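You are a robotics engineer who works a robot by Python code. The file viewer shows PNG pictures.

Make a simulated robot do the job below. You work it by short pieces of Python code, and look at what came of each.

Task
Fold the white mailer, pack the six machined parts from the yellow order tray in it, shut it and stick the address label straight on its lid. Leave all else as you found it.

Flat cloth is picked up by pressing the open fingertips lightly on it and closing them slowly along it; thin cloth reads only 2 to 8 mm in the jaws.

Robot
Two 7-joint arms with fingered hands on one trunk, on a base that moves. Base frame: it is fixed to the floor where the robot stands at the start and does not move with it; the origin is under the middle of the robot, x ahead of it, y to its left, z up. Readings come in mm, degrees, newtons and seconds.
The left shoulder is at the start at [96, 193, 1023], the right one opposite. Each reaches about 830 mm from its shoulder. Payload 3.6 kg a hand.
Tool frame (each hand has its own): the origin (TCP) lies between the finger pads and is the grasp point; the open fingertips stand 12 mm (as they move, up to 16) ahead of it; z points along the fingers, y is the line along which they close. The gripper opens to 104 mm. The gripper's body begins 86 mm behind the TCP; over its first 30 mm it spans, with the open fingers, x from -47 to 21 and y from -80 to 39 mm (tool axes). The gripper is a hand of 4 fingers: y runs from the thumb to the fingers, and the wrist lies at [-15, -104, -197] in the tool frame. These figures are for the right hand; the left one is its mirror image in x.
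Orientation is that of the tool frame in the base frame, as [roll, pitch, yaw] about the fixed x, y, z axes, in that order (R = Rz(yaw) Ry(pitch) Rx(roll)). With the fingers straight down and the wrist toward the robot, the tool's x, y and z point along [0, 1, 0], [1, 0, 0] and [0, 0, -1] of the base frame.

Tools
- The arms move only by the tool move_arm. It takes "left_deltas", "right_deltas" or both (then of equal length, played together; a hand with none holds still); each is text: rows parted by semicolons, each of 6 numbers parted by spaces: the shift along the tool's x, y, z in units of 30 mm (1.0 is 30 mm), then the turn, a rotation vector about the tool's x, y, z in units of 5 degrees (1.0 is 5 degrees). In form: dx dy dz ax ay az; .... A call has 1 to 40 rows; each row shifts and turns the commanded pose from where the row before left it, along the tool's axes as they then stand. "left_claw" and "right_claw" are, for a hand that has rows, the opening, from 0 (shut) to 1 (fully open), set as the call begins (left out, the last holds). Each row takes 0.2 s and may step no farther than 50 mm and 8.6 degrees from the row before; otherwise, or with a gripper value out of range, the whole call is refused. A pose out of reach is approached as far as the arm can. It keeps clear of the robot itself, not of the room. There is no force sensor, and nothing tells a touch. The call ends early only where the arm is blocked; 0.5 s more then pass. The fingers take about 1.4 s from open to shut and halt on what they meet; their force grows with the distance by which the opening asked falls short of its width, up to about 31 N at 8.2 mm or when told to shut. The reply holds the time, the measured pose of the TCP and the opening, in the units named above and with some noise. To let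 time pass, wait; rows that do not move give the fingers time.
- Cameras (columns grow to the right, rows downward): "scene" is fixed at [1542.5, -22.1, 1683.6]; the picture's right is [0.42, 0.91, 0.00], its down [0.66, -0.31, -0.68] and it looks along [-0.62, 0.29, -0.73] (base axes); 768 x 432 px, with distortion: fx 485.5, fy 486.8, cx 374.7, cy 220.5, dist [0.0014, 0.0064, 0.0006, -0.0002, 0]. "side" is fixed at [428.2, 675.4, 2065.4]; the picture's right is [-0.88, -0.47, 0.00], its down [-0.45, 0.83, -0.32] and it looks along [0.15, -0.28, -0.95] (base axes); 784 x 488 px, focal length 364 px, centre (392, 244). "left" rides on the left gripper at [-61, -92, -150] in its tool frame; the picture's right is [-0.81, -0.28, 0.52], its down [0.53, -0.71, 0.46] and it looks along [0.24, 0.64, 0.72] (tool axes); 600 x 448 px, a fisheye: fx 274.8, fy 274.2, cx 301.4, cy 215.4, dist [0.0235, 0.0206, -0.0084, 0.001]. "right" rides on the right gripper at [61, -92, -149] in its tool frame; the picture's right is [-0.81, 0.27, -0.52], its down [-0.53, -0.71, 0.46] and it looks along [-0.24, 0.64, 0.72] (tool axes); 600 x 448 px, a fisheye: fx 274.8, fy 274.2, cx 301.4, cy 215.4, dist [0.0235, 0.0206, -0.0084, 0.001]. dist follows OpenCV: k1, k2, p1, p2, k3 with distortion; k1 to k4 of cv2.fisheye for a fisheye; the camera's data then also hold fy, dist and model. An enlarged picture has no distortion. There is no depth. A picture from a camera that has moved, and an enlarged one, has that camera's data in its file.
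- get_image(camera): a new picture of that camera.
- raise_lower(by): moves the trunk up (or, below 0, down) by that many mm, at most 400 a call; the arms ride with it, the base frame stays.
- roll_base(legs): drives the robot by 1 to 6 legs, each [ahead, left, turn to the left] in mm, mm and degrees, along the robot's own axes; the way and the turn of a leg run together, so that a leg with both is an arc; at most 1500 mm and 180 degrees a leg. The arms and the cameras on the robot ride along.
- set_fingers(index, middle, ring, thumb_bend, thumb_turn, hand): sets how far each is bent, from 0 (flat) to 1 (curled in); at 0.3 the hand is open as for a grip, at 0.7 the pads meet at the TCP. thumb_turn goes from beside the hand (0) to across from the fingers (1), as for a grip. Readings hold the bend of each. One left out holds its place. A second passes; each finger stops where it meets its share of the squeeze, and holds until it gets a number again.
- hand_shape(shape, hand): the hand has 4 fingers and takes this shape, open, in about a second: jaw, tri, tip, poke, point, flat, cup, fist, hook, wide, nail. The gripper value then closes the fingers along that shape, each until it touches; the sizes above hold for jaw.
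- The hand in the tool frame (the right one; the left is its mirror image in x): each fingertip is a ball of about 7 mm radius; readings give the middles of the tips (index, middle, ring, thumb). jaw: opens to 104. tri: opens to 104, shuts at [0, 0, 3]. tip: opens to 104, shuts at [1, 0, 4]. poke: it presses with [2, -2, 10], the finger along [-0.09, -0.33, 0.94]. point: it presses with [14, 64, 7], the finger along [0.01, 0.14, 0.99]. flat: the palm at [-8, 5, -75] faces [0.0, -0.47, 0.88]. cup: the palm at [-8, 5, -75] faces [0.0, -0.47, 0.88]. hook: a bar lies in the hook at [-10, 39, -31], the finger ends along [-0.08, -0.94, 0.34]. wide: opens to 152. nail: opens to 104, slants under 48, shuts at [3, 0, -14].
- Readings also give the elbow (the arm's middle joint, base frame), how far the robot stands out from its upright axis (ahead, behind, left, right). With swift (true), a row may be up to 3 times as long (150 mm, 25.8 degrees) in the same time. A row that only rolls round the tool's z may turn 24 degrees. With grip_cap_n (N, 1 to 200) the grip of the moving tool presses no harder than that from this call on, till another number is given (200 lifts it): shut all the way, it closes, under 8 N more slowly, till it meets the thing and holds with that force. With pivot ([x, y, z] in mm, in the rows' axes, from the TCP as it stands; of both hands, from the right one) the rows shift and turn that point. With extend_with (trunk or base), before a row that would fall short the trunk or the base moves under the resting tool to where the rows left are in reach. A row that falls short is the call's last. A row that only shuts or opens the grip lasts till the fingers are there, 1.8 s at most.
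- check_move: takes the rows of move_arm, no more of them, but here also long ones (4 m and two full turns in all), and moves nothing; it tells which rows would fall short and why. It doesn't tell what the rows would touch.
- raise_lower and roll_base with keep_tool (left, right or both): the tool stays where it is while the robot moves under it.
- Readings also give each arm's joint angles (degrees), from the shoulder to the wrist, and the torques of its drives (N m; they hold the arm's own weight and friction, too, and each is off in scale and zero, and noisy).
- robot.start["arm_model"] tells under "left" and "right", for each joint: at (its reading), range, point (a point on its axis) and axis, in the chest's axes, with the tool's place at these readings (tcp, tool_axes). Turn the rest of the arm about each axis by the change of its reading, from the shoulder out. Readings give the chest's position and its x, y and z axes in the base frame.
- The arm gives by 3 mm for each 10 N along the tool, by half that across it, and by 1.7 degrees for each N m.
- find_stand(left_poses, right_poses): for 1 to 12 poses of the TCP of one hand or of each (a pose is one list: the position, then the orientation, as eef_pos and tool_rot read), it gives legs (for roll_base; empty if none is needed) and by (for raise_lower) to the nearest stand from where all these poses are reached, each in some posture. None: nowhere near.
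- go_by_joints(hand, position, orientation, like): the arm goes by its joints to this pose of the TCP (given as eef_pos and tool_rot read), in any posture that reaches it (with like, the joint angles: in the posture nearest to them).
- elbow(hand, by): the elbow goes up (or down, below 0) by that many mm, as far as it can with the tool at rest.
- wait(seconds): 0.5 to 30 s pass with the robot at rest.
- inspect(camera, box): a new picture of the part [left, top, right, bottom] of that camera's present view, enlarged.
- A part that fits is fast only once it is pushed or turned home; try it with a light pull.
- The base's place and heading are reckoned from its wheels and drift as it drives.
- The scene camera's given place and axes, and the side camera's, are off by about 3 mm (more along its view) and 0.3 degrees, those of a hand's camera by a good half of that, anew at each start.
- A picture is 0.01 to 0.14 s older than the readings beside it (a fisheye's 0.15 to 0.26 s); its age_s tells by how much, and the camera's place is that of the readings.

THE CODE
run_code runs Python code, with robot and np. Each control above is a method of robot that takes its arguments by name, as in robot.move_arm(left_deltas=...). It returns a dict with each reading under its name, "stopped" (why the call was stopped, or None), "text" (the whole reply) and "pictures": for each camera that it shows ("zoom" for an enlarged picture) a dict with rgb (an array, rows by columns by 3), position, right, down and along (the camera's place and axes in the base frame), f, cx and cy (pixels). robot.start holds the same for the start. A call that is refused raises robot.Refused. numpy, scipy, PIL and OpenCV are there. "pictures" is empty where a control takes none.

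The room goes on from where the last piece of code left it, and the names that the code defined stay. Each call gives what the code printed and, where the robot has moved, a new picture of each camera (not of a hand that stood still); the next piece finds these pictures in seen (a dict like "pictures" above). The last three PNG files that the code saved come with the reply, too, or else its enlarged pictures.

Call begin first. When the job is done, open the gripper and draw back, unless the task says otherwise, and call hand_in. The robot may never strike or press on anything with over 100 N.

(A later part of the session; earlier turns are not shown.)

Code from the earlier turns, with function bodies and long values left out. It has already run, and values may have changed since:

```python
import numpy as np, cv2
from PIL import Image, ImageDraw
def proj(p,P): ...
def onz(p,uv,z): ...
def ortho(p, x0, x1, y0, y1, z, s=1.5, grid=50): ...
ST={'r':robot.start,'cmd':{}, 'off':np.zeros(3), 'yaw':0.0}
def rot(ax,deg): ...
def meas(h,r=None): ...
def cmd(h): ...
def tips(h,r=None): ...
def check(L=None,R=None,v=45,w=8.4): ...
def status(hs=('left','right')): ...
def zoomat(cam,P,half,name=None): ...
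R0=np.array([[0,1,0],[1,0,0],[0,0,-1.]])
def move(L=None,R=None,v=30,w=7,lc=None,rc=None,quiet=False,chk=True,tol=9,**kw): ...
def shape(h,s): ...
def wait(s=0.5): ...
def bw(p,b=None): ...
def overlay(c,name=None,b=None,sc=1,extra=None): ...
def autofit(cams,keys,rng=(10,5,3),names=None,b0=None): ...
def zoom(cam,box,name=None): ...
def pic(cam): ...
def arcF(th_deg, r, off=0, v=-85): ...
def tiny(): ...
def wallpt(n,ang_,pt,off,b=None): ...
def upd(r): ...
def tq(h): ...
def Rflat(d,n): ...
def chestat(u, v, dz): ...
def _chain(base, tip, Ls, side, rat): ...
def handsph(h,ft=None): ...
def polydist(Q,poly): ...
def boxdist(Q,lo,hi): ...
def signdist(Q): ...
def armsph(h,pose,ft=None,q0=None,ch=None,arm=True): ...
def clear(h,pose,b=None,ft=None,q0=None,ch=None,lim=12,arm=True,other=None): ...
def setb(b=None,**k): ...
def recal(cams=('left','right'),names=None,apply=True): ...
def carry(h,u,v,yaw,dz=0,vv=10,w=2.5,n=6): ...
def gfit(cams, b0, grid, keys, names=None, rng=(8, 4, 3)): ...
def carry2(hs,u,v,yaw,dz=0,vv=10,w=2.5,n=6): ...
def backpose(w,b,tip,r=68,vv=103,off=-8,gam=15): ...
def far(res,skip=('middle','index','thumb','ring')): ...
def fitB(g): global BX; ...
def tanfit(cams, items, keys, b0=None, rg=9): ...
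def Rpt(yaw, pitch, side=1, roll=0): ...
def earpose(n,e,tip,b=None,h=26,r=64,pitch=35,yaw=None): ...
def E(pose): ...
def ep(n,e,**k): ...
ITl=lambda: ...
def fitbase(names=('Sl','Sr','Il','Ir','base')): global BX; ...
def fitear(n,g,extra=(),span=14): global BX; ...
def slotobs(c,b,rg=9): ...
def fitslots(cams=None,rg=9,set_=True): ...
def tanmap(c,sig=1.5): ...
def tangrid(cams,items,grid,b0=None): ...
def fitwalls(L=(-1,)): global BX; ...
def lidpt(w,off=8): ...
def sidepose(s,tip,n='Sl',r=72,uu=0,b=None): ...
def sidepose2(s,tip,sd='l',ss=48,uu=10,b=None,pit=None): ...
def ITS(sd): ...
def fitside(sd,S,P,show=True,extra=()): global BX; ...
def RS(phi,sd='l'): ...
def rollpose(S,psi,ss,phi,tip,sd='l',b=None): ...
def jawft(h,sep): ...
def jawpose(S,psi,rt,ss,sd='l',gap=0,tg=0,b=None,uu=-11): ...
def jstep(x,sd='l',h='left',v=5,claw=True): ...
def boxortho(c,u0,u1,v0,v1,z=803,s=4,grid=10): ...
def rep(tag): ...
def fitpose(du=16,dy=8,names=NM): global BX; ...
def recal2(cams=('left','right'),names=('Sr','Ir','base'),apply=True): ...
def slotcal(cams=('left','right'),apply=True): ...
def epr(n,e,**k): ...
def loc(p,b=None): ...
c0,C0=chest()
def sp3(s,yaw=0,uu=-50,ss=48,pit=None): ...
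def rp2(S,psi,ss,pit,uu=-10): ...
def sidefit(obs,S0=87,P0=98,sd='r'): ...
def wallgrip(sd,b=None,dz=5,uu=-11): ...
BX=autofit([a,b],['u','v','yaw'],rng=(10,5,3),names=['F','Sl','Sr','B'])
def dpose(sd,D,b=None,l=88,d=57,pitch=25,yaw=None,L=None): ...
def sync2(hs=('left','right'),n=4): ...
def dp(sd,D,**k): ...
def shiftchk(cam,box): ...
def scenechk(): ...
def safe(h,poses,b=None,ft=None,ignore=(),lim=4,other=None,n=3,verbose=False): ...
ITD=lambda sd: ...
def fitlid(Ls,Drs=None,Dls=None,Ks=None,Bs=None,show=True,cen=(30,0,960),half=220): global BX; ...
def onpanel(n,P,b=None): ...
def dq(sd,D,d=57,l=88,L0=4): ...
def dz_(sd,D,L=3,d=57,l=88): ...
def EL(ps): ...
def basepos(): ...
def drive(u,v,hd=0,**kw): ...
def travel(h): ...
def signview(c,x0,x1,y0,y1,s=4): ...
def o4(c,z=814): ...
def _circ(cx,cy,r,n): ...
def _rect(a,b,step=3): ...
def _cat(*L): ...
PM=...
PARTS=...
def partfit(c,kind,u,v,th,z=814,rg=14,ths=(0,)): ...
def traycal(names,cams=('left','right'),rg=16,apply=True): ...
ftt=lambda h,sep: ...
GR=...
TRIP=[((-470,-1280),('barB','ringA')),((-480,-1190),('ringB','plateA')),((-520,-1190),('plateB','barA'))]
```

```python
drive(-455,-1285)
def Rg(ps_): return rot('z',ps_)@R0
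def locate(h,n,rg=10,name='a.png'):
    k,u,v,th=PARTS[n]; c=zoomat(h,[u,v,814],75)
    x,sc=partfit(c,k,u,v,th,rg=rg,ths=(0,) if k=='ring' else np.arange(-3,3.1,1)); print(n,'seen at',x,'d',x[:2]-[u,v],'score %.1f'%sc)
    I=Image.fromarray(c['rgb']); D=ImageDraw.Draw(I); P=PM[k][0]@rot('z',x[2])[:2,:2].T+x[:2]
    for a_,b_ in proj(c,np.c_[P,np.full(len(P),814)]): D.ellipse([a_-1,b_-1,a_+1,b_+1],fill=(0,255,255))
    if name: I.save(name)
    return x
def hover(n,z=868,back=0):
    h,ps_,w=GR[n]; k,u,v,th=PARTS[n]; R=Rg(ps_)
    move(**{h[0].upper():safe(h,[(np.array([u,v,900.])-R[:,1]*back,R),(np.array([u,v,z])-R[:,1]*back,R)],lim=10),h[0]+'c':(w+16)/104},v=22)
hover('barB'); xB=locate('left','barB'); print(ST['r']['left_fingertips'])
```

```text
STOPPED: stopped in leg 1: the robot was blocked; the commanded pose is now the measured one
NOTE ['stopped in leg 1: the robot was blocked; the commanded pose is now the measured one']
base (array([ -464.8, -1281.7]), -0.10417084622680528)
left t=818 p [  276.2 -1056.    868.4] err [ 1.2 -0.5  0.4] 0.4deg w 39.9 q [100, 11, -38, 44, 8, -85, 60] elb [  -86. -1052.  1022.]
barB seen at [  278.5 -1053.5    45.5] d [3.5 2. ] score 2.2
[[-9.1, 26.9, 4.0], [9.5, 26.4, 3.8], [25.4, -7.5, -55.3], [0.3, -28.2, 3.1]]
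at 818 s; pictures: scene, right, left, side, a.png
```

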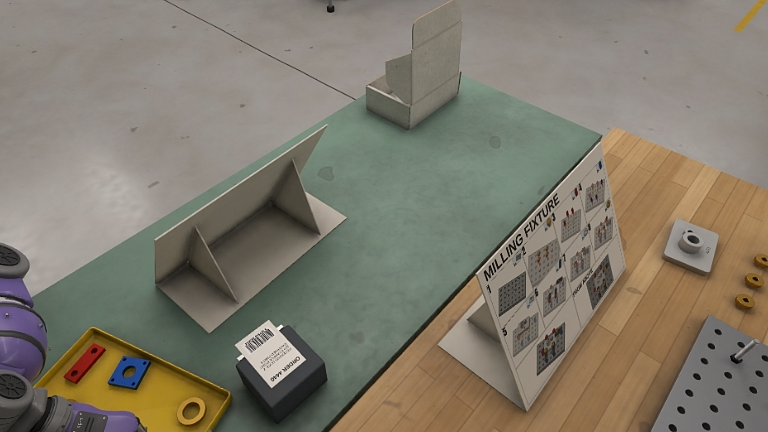

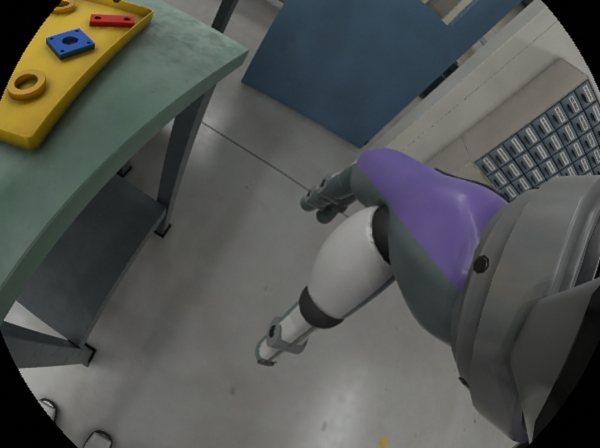

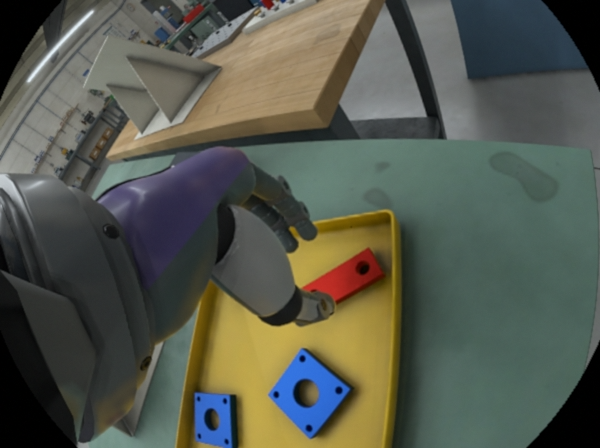

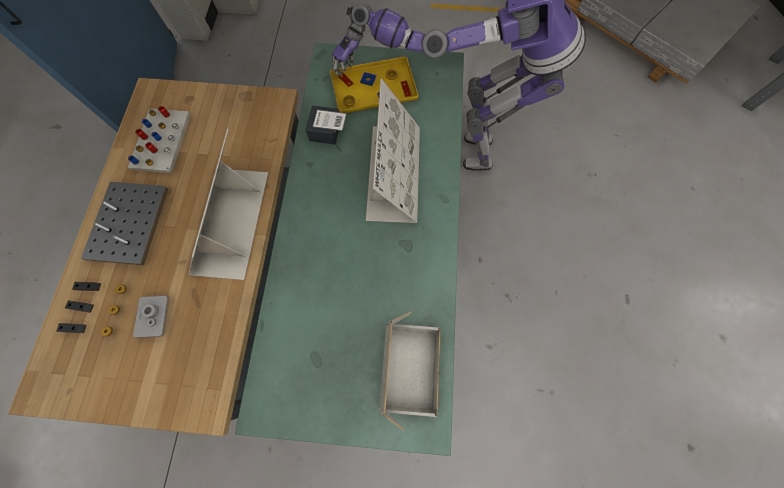

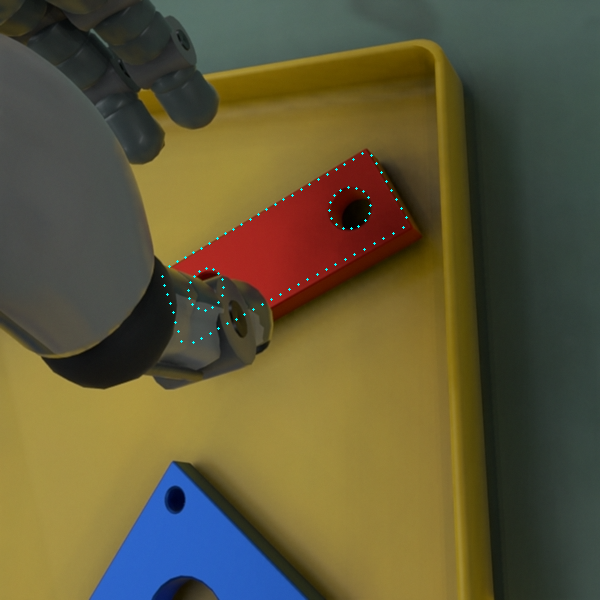

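```python
cr=pic('right'); print('leg foot',onz(cr,(92,358),0),'toes',onz(cr,(52,403),30),onz(cr,(103,434),30))
cs=pic('side'); print('toe side',onz(cs,(464,163),30)); print(ST['r']['stands out'])
print('disp',shiftchk('scene',(225,315,335,425)),'sign',shiftchk('scene',(140,220,240,340)),'tray',shiftchk('scene',(170,370,240,432)),'table corner',shiftchk('side',(290,30,330,70)),'table edge',shiftchk('side',(430,420,480,470)))
zoom('side',[420,10,620,180],'a.png'); zoom('right',[0,250,200,448],'b.png')
print(ST['r']['text'])
```

```text
leg foot [ -163.3 -1249.6     0. ] toes [ -364.5 -1203.1    30. ] [ -370.6 -1388.9    30. ]
toe side [ -374.5 -1178.3    30. ]
[788.0, 274.0, 308.0, 449.0]
disp [-0.02, 0.04] sign [0.1, -0.08] tray [0.02, -0.06] table corner [0.25, 0.1] table edge [-0.09, 0.1]
time: 818.2
left_eef_pos: [1171.7, -272.6, 868.4]
left_tool_rot: [-179.8, -0.3, 158.3]
left_grip_width: 39.9
left_shape: tri
left_bend: [0.54, 0.55, 0.95, 0.55, 1.0]
left_fingertips: [[-9.1, 26.9, 4.0], [9.5, 26.4, 3.8], [25.4, -7.5, -55.3], [0.3, -28.2, 3.1]]
left_joint angles: [100.5, 10.9, -38.0, 44.1, 7.7, -85.1, 60.1]
left_joint torques: [20.25, 1.17, 2.51, 4.45, -0.68, 0.26, 0.15]
left_elbow: [836.0, -409.8, 1022.2]
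right_eef_pos: [1094.6, -740.9, 898.5]
right_tool_rot: [180.0, -0.1, 112.4]
right_grip_width: 103.8
right_shape: tri
right_bend: [0.3, 0.3, 0.95, 0.3, 0.97]
right_fingertips: [[9.0, 58.5, 3.2], [-9.0, 59.2, 4.4], [-24.8, -6.5, -54.6], [0.5, -59.4, 2.1]]
right_joint angles: [67.9, 38.2, -28.3, 130.5, 34.0, -106.2, 45.7]
right_joint torques: [12.15, 5.28, 5.9, 1.69, -0.38, 0.58, 0.1]
right_elbow: [951.0, -1019.6, 924.2]
left joints allow a turn about the tool's z of: [80.0, -10.0]
trunk travel left (down, up): [-346.0, 190.0]
robot x, y, heading: [576.1, -767.9, 22.7]
stands out: [788.0, 274.0, 308.0, 449.0]
chest position: [637.3, -747.5, 1125.3]
chest axes: [[0.7843, 0.3267, -0.5274], [-0.3846, 0.9231, -0.0001], [0.4868, 0.2029, 0.8496]]
at 818 s; pictures: a.png, b.png
```

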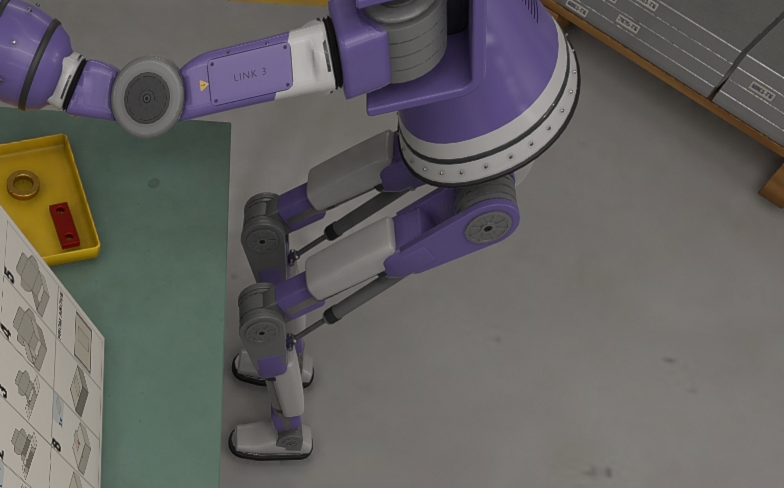

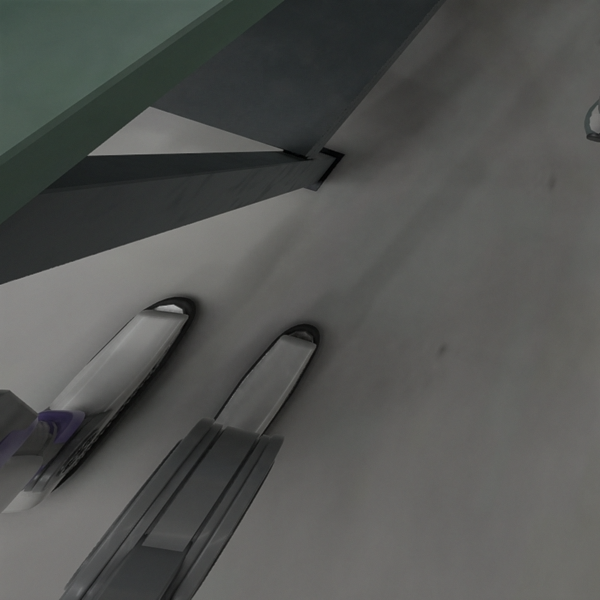

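```python
def descend(n,x,z=815.5):
    h,ps_,w=GR[n]; k=PARTS[n][0]; R=Rg(ps_ if k=='ring' else ps_+x[2]-PARTS[n][3]); H=h[0].upper()
    move(**{H:[(np.array([x[0],x[1],850.]),R),(np.array([x[0],x[1],828.]),R)]},v=10,quiet=True)
    move(**{H:[(np.array([x[0],x[1],z]),R)]},v=3)
    print(tips(h)[[0,1,3]])
descend('barB',xB,z=817)
zoomat('left',[xB[0],xB[1],812],60,'a.png'); zoomat('side',[xB[0],xB[1],812],70,'b.png');
```

```text
left t=821 p [  277.4 -1054.4   817.9] err [-1.1 -0.9  0.9] 0.3deg w 39.9 q [98, 9, -38, 37, 6, -77, 62] elb [  -86. -1065.  1011.]
[[  302.7 -1041.6   813.8]
 [  289.1 -1028.9   814.1]
 [  257.4 -1074.3   814.9]]
at 821 s; pictures: scene, left, side, a.png, b.png
```

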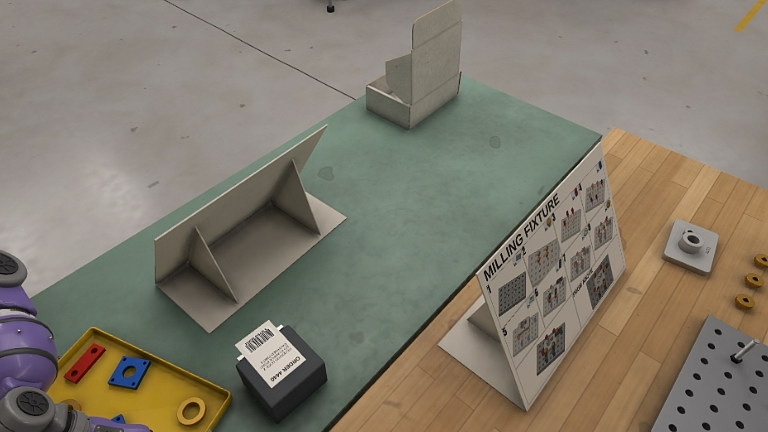

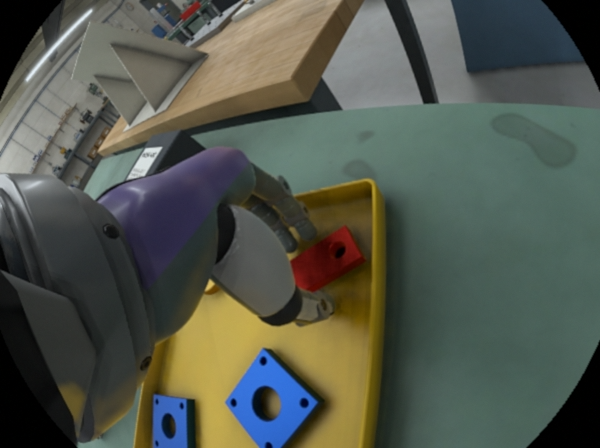

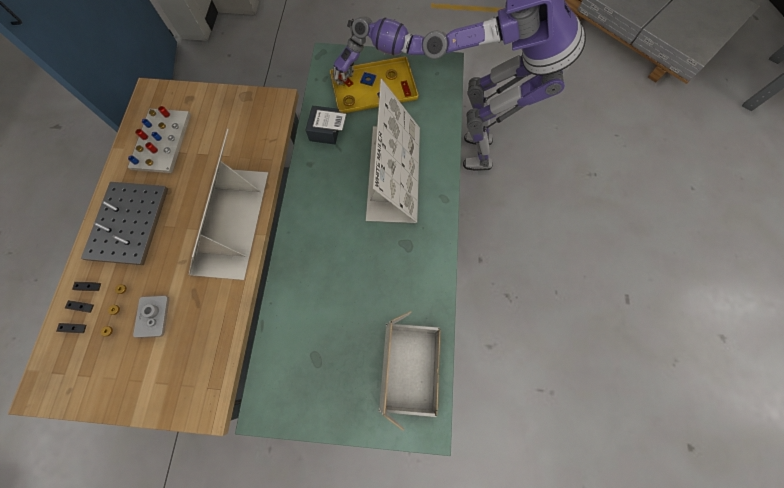

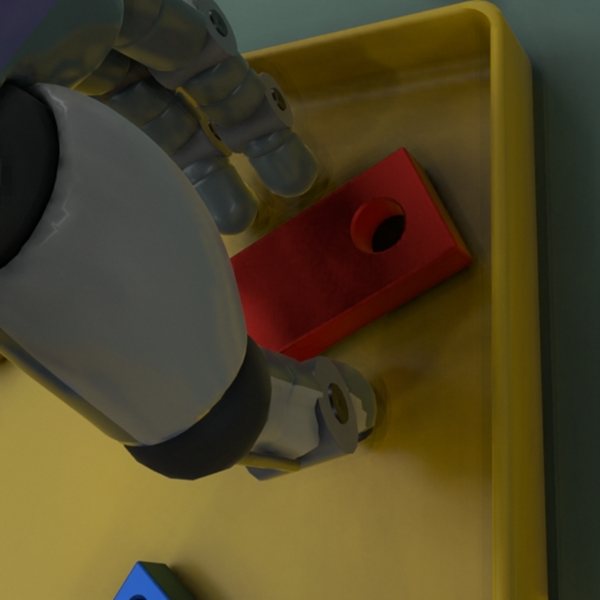

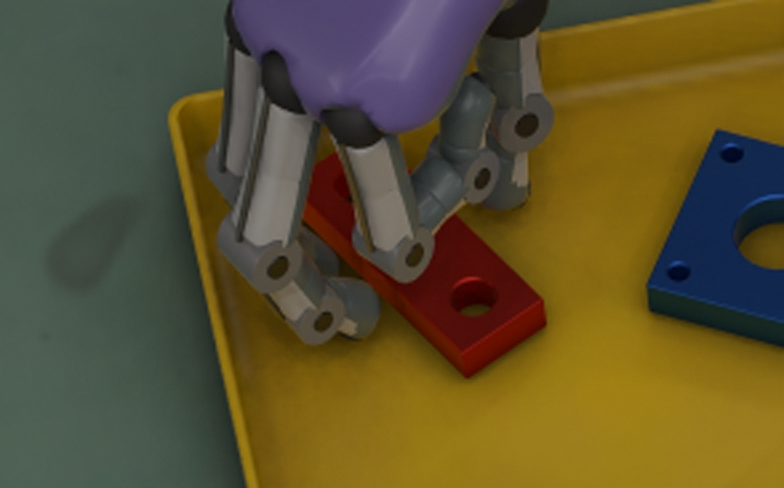

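```python
def zmeas(h,n=3):
    Z=[]
    for i in range(n): wait(0.5); Z.append(meas(h)[0][2])
    return np.mean(Z)
p,R=cmd('left')
for z in (816,814.5,813,811.5):
    move(L=[(np.array([p[0],p[1],z]),R)],v=2,quiet=True); m=zmeas('left'); print(z,round(m,1),tq('left')[[0,3,5]],tips('left')[[0,1,3],2])
    if m-z>1.8: break
```

```text
816 815.0 [20.5  4.3  0.3] [810.8 811.1 812.7]
814.5 814.8 [18.7  3.6  0.1] [810.7 811.  811.8]
813 816.1 [17.8  2.3  0.1] [812.4 812.2 813.7]
at 827 s; pictures: scene, side
```

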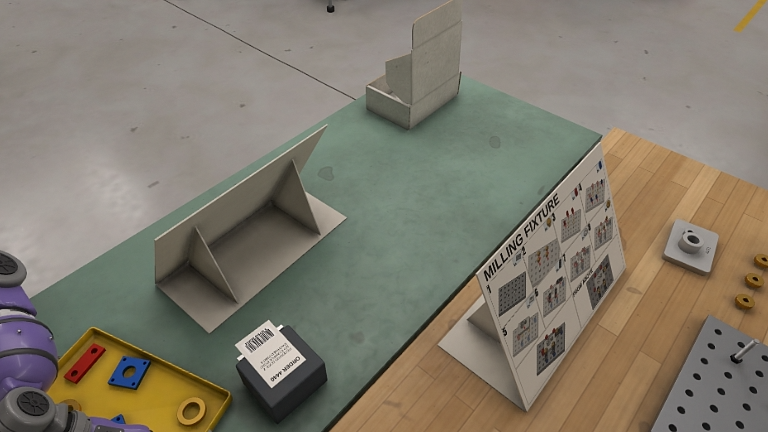

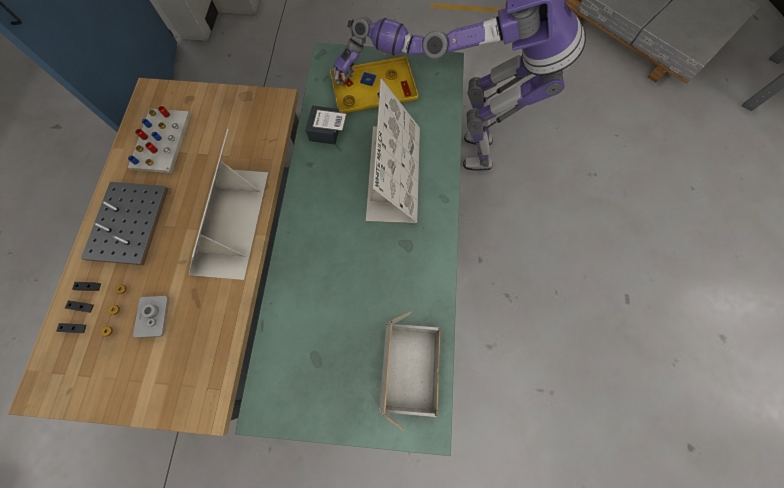

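```python
def closelift(h,cap=12,z=815.5):
    H=h[0].upper(); p,R=cmd(h); p=np.array([p[0],p[1],z])
    move(**{H:[(p,R)]},v=2,quiet=True)
    move(**{H:[(p,R)]*5,h[0]+'c':0.0},grip_cap_n=cap,quiet=True); wait(0.8)
    print('closed',ST['r'][h+'_grip_width'],ST['r'][h+'_fingertips'],meas(h)[0]-p)
    move(**{H:[(p+[0,0,8],R)]},v=3,quiet=True); move(**{H:[(p+[0,0,30],R)]},v=7,quiet=True); wait(0.5)
    print('lifted',ST['r'][h+'_grip_width'],ST['r'][h+'_fingertips'])
    zoomat(h,p+[0,0,25],60,'a.png'); zoomat('side',p+[0,0,25],70,'b.png')
closelift('left')
```

```text
closed 21.5 [[-9.0, 18.3, 3.7], [8.5, 18.4, 3.9], [24.3, -6.3, -64.5], [0.2, -19.5, 2.9]] [-1.7  1.   0.3]
lifted 21.7 [[-9.0, 18.3, 3.7], [8.5, 18.4, 3.9], [24.8, -3.8, -65.9], [0.2, -19.5, 2.9]]
at 833 s; pictures: scene, left, side, a.png, b.png
```

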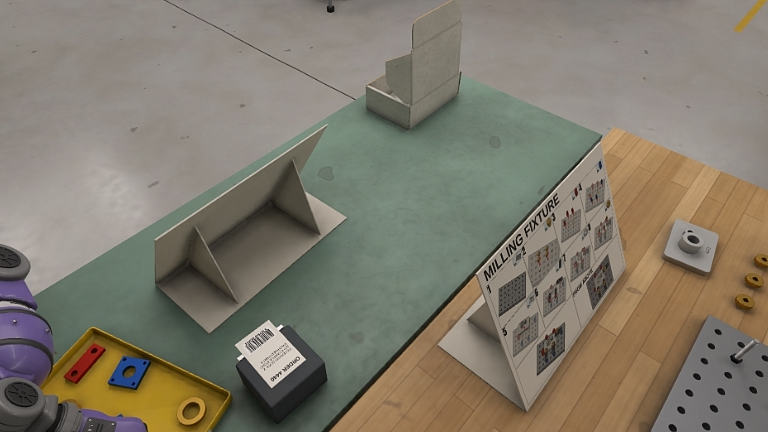

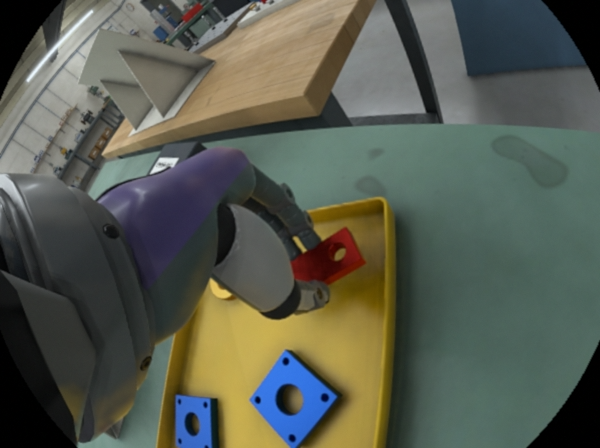

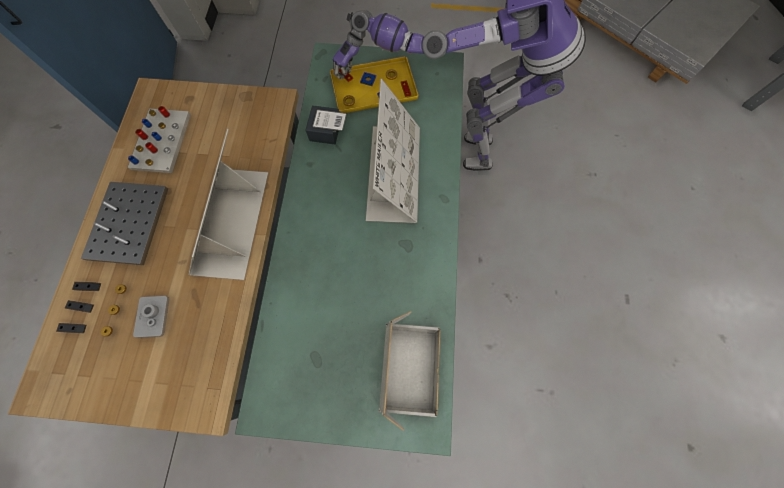

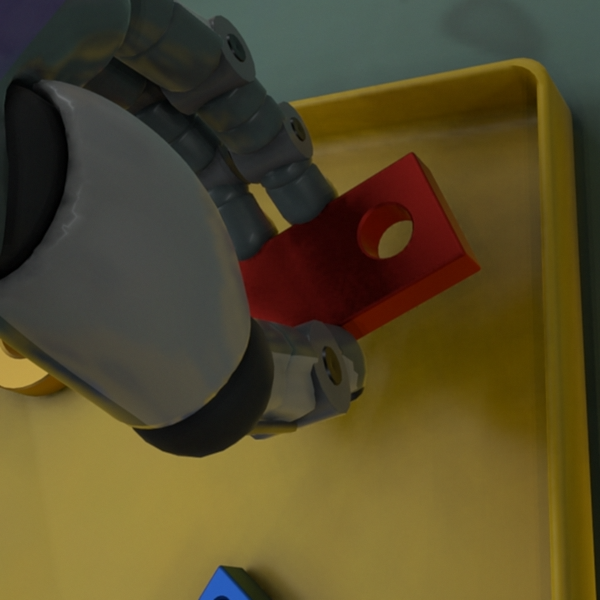

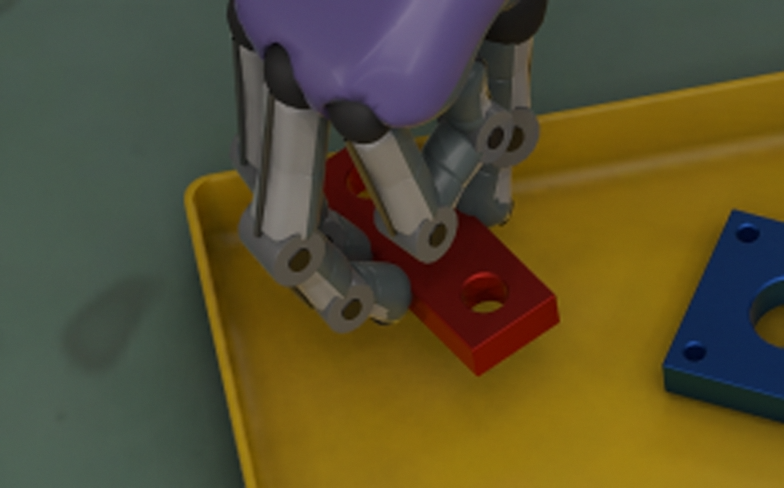

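```python
p,R=cmd('left')
move(L=safe('left',[(np.array([p[0],p[1],895]),R),(np.array([10,-960,900.]),Rg(0))],lim=10),v=20)
def hover(n,z=868):
    h,ps_,w=GR[n]; k,u,v,th=PARTS[n]; R=Rg(ps_); o='left' if h=='right' else 'right'
    move(**{h[0].upper():safe(h,[(np.array([u,v,900.]),R),(np.array([u,v,z]),R)],lim=10,other=armsph(o,meas(o))),h[0]+'c':(w+16)/104},v=22,grip_cap_n=200)
hover('ringA'); xR=locate('right','ringA'); print(ST['r']['right_fingertips'],ST['r']['left_grip_width'])
```

```text
left t=837 p [   9.2 -960.1  899.9] err [-0.8 -0.1 -0.1] 0.6deg w 22.4 q [43, 67, -2, 126, 56, -81, 34] elb [-328. -806.  999.]
right t=842 p [   82.  -1100.7   867.5] err [-0.2 -0.4 -0.5] 0.2deg w 65.2 q [101, -2, -72, 79, 44, -72, 35] elb [  -91. -1446.  1011.]
ringA seen at [   81.7 -1098.8     0. ] d [-0.5  1.5] score 2.4
[[9.2, 39.5, 3.1], [-9.2, 39.2, 3.9], [-24.8, -6.5, -54.6], [-0.5, -40.0, 3.1]] 22.4
at 842 s; pictures: scene, right, left, side, a.png
```

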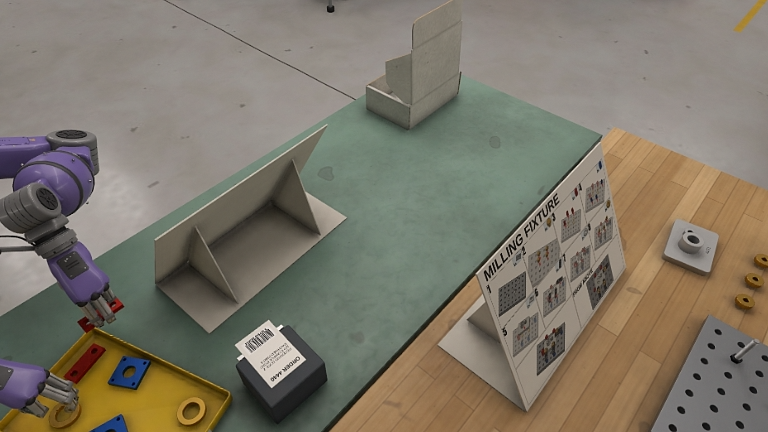

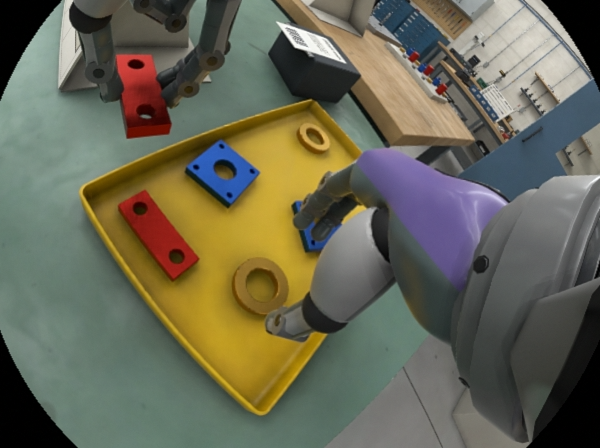

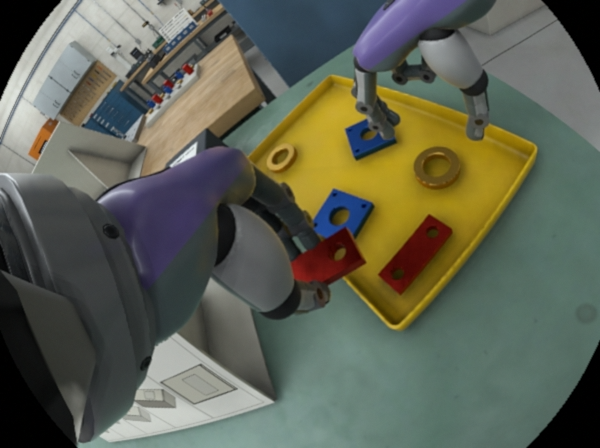

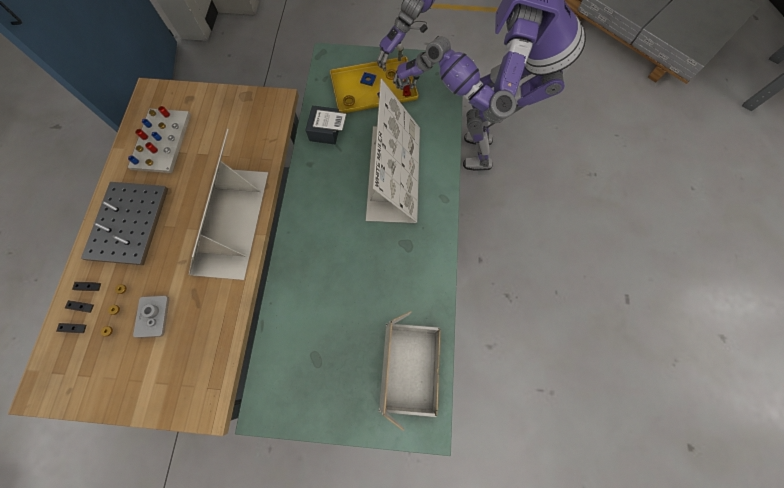

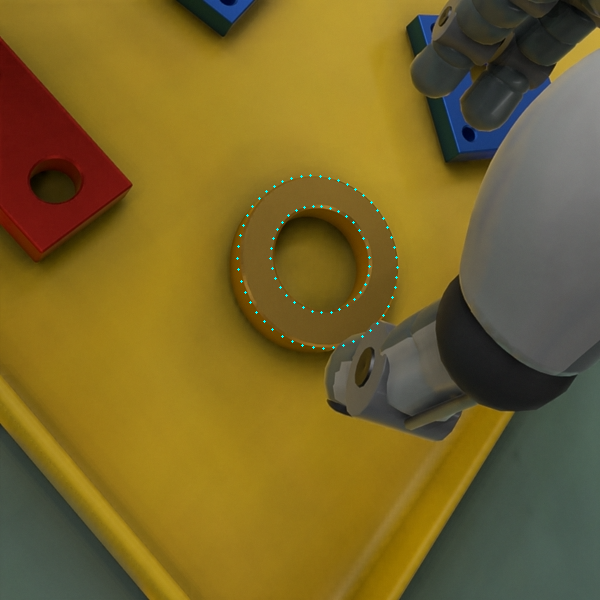

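```python
def feel(h,z0=817,zmin=811):
    p,R=cmd(h); H=h[0].upper(); t0=None
    for z in np.arange(z0,zmin-.1,-1.5):
        move(**{H:[(np.array([p[0],p[1],z]),R)]},v=2,quiet=True); m=zmeas(h,2); t=tq(h)[[0,3]]; print(z,round(m,1),t,end=' | ')
        if m-z>1.8: break
    print(); return m
descend('ringA',xR,z=818)
m=feel('right',816.5)
closelift('right',cap=14,z=min(m+0.3,816))
```

```text
right t=844 p [   80.7 -1099.8   817.4] err [-1.  -1.  -0.6] 0.2deg w 65.2 q [97, -1, -75, 77, 41, -67, 36] elb [  -98. -1445.   989.]
[[  105.1 -1067.4   814.3]
 [  116.7 -1081.7   813.5]
 [   50.4 -1125.9   814.3]]
816.5 818.0 [17.6  1.9] | 815.0 815.8 [17.4  2. ] | 813.5 815.3 [15.7  1.6] | 812.0 815.2 [14.   1.5] | 
closed 42.5 [[9.2, 26.1, 3.5], [-8.6, 27.6, 3.8], [-24.7, -5.3, -64.6], [0.2, -31.6, 3.0]] [-0.5 -0.3  0.2]
lifted 41.5 [[8.9, 25.1, 4.0], [-8.6, 27.6, 3.8], [-24.7, -5.3, -64.6], [0.2, -31.6, 3.0]]
at 857 s; pictures: scene, right, side, a.png, b.png
```

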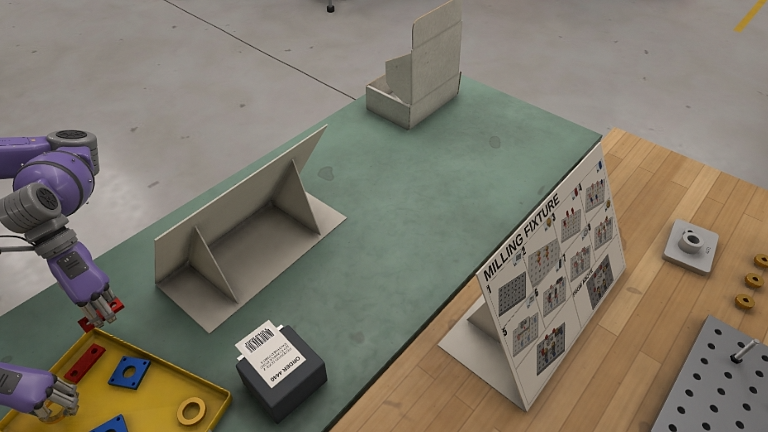

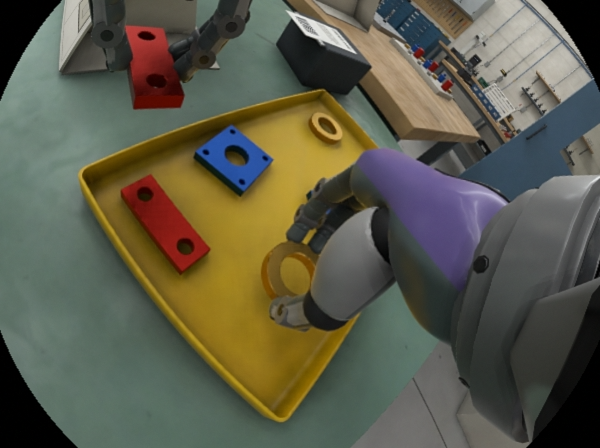

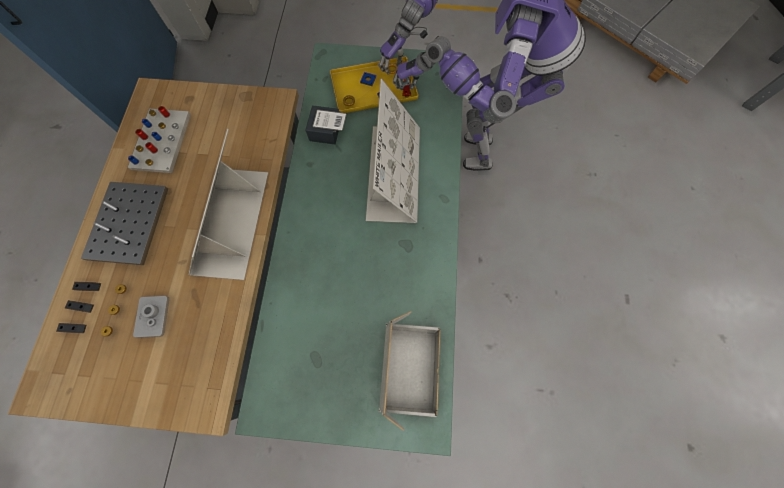

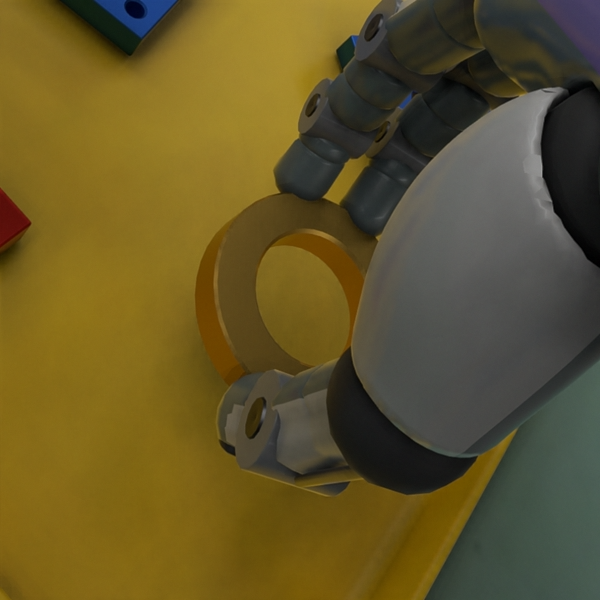

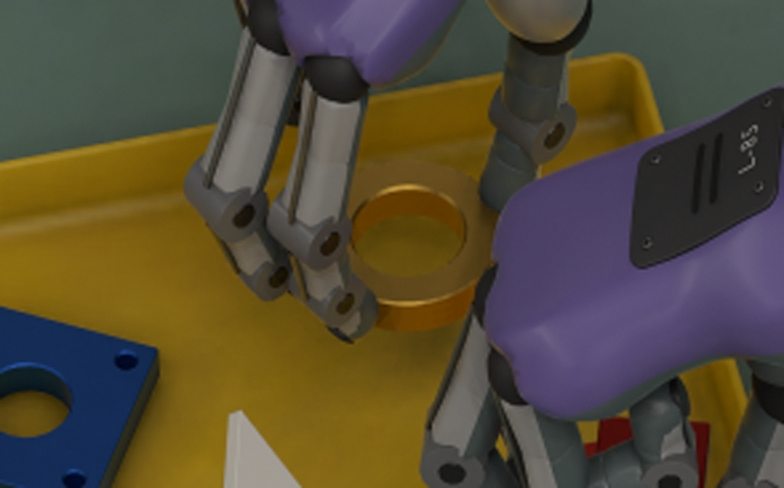

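```python
def widths(): return ST['r']['left_grip_width'],ST['r']['right_grip_width']
move(L=(cmd('left')[0]+[0,0,25],None),R=(cmd('right')[0]+[0,0,80],None),v=12,quiet=True)
drive(-625,-1240)
upd(robot.raise_lower(by=100,keep_tool='both')); sync2(n=2)
print(check(L=[travel('left')],R=[travel('right')])[:60])
move(L=safe('left',[travel('left')],lim=15),R=safe('right',[travel('right')],lim=15),v=18); print(widths())
drive(-630,-600); print(widths())
```

```text
base (array([ -625.8, -1245.8]), -0.404170846226806)
every row is in reach
left fingertips at the last pose, as n
left t=869 p [ -162.8 -1079.4   937.3] err [ 1.8 -0.4  2.3] 0.2deg w 20.2 q [49, 40, -31, 130, 26, -96, 46] elb [-432. -865. 1001.]
right t=869 p [ -167.7 -1419.    934.2] err [-0.7 -0.  -0.8] 0.4deg w 0.2 q [79, 58, -69, 130, 36, -80, 70] elb [ -409. -1690.  1121.]
(20.2, 0.2)
base (array([-633.9, -580.9]), 0.7958291537731969)
(20.3, 0.2)
at 877 s; pictures: scene, right, left, side
```

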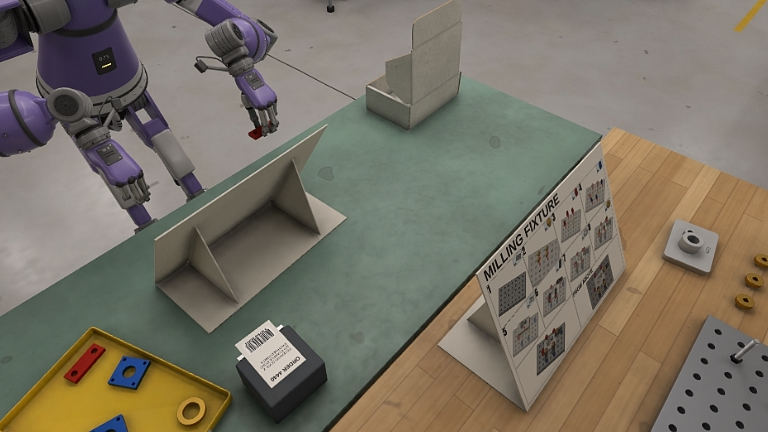

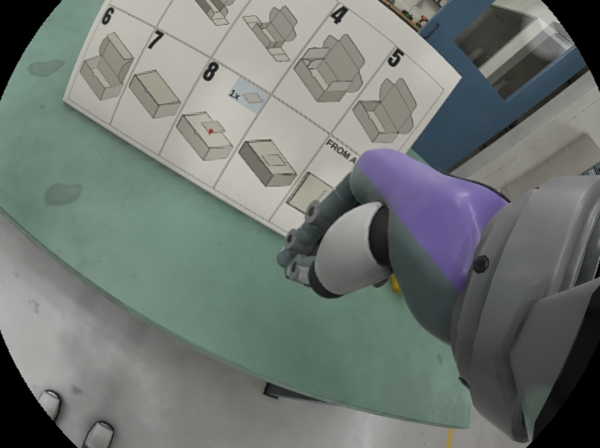

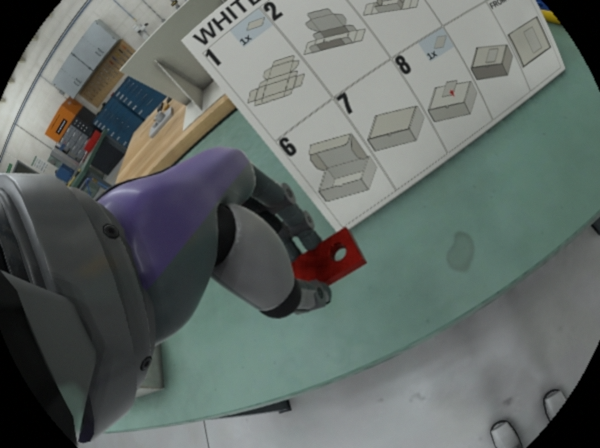

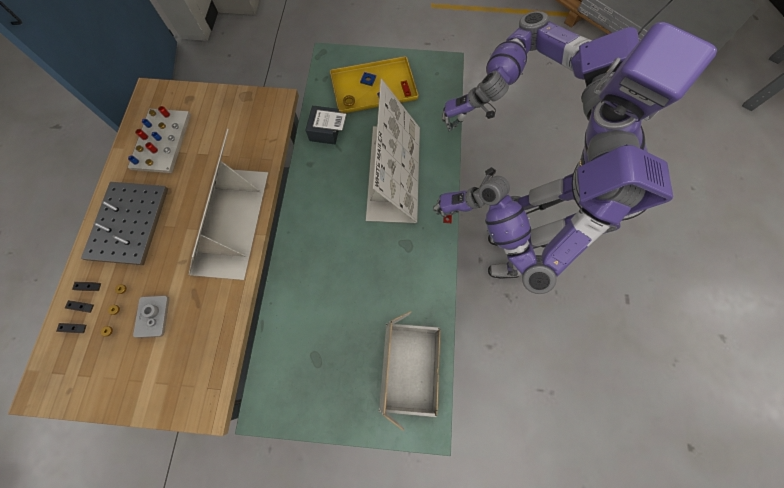

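```python
zoom('side',[290,0,520,143],'a.png'); zoom('right',[330,300,520,448],'b.png'); zoom('side',[440,60,680,210],'c.png');
```

```text
at 879 s; pictures: a.png, b.png, c.png
```

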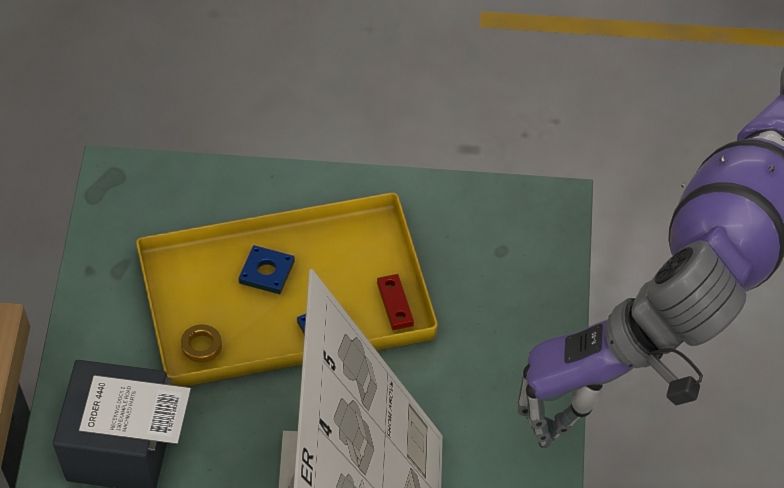

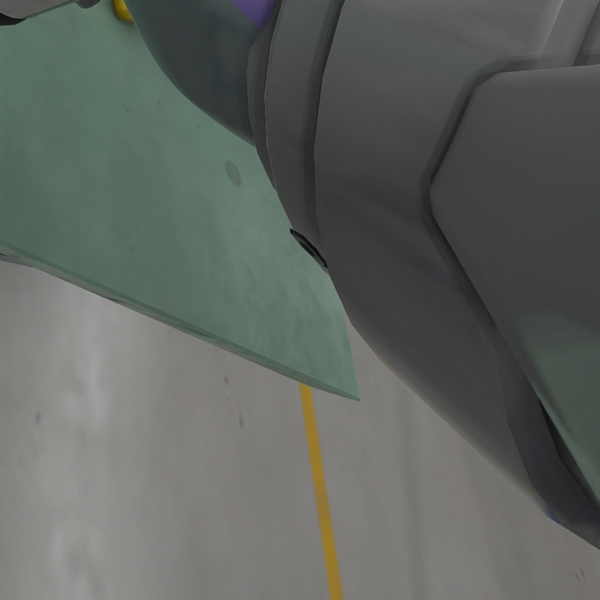

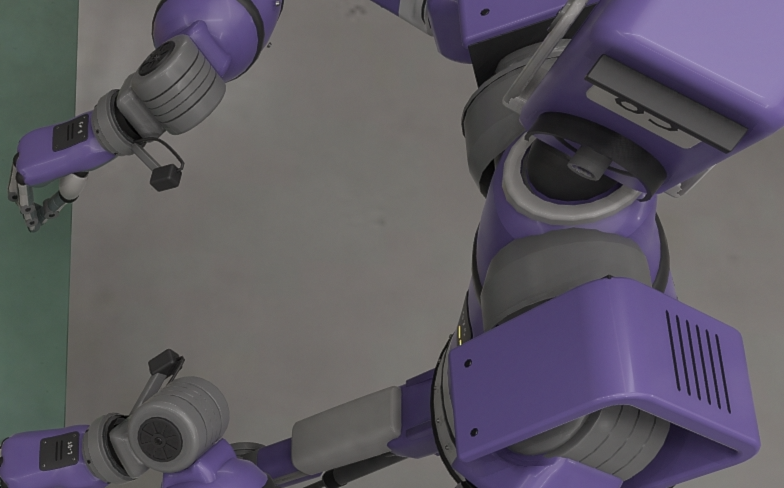

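```python
drive(-632,80); print(widths())
def boxcal(cams=('left','right'),apply=True,names=('F','Tl','Tr','base','B'),rng=(16,8,4,3)):
    C=[zoomat(c,bw([0,0,850]),200) for c in cams]
    f=autofit(C,['u','v','yaw'],rng=rng,names=list(names))
    dy=BX['yaw']-f['yaw']; Rz=rot('z',dy); print('drift',np.round([f['u']-BX['u'],f['v']-BX['v'],-dy],1))
    for c,nm in zip(C,'ab'): overlay(c,nm+'.png',b=f)
    if apply:
        ST['off']=Rz@(ST['off']-[f['u'],f['v'],0])+[BX['u'],BX['v'],0]; ST['yaw']+=dy
    return f
f=boxcal(apply=False)
```

```text
base (array([-630.7,   81. ]), -0.20417084622680315)
(20.2, 0.2)
fit {'u': -74.5, 'v': 100.6, 'yaw': 1.5} n 277 med 0.3
drift [5.5 8.6 1.5]
at 889 s; pictures: scene, right, left, side, a.png, b.png
```

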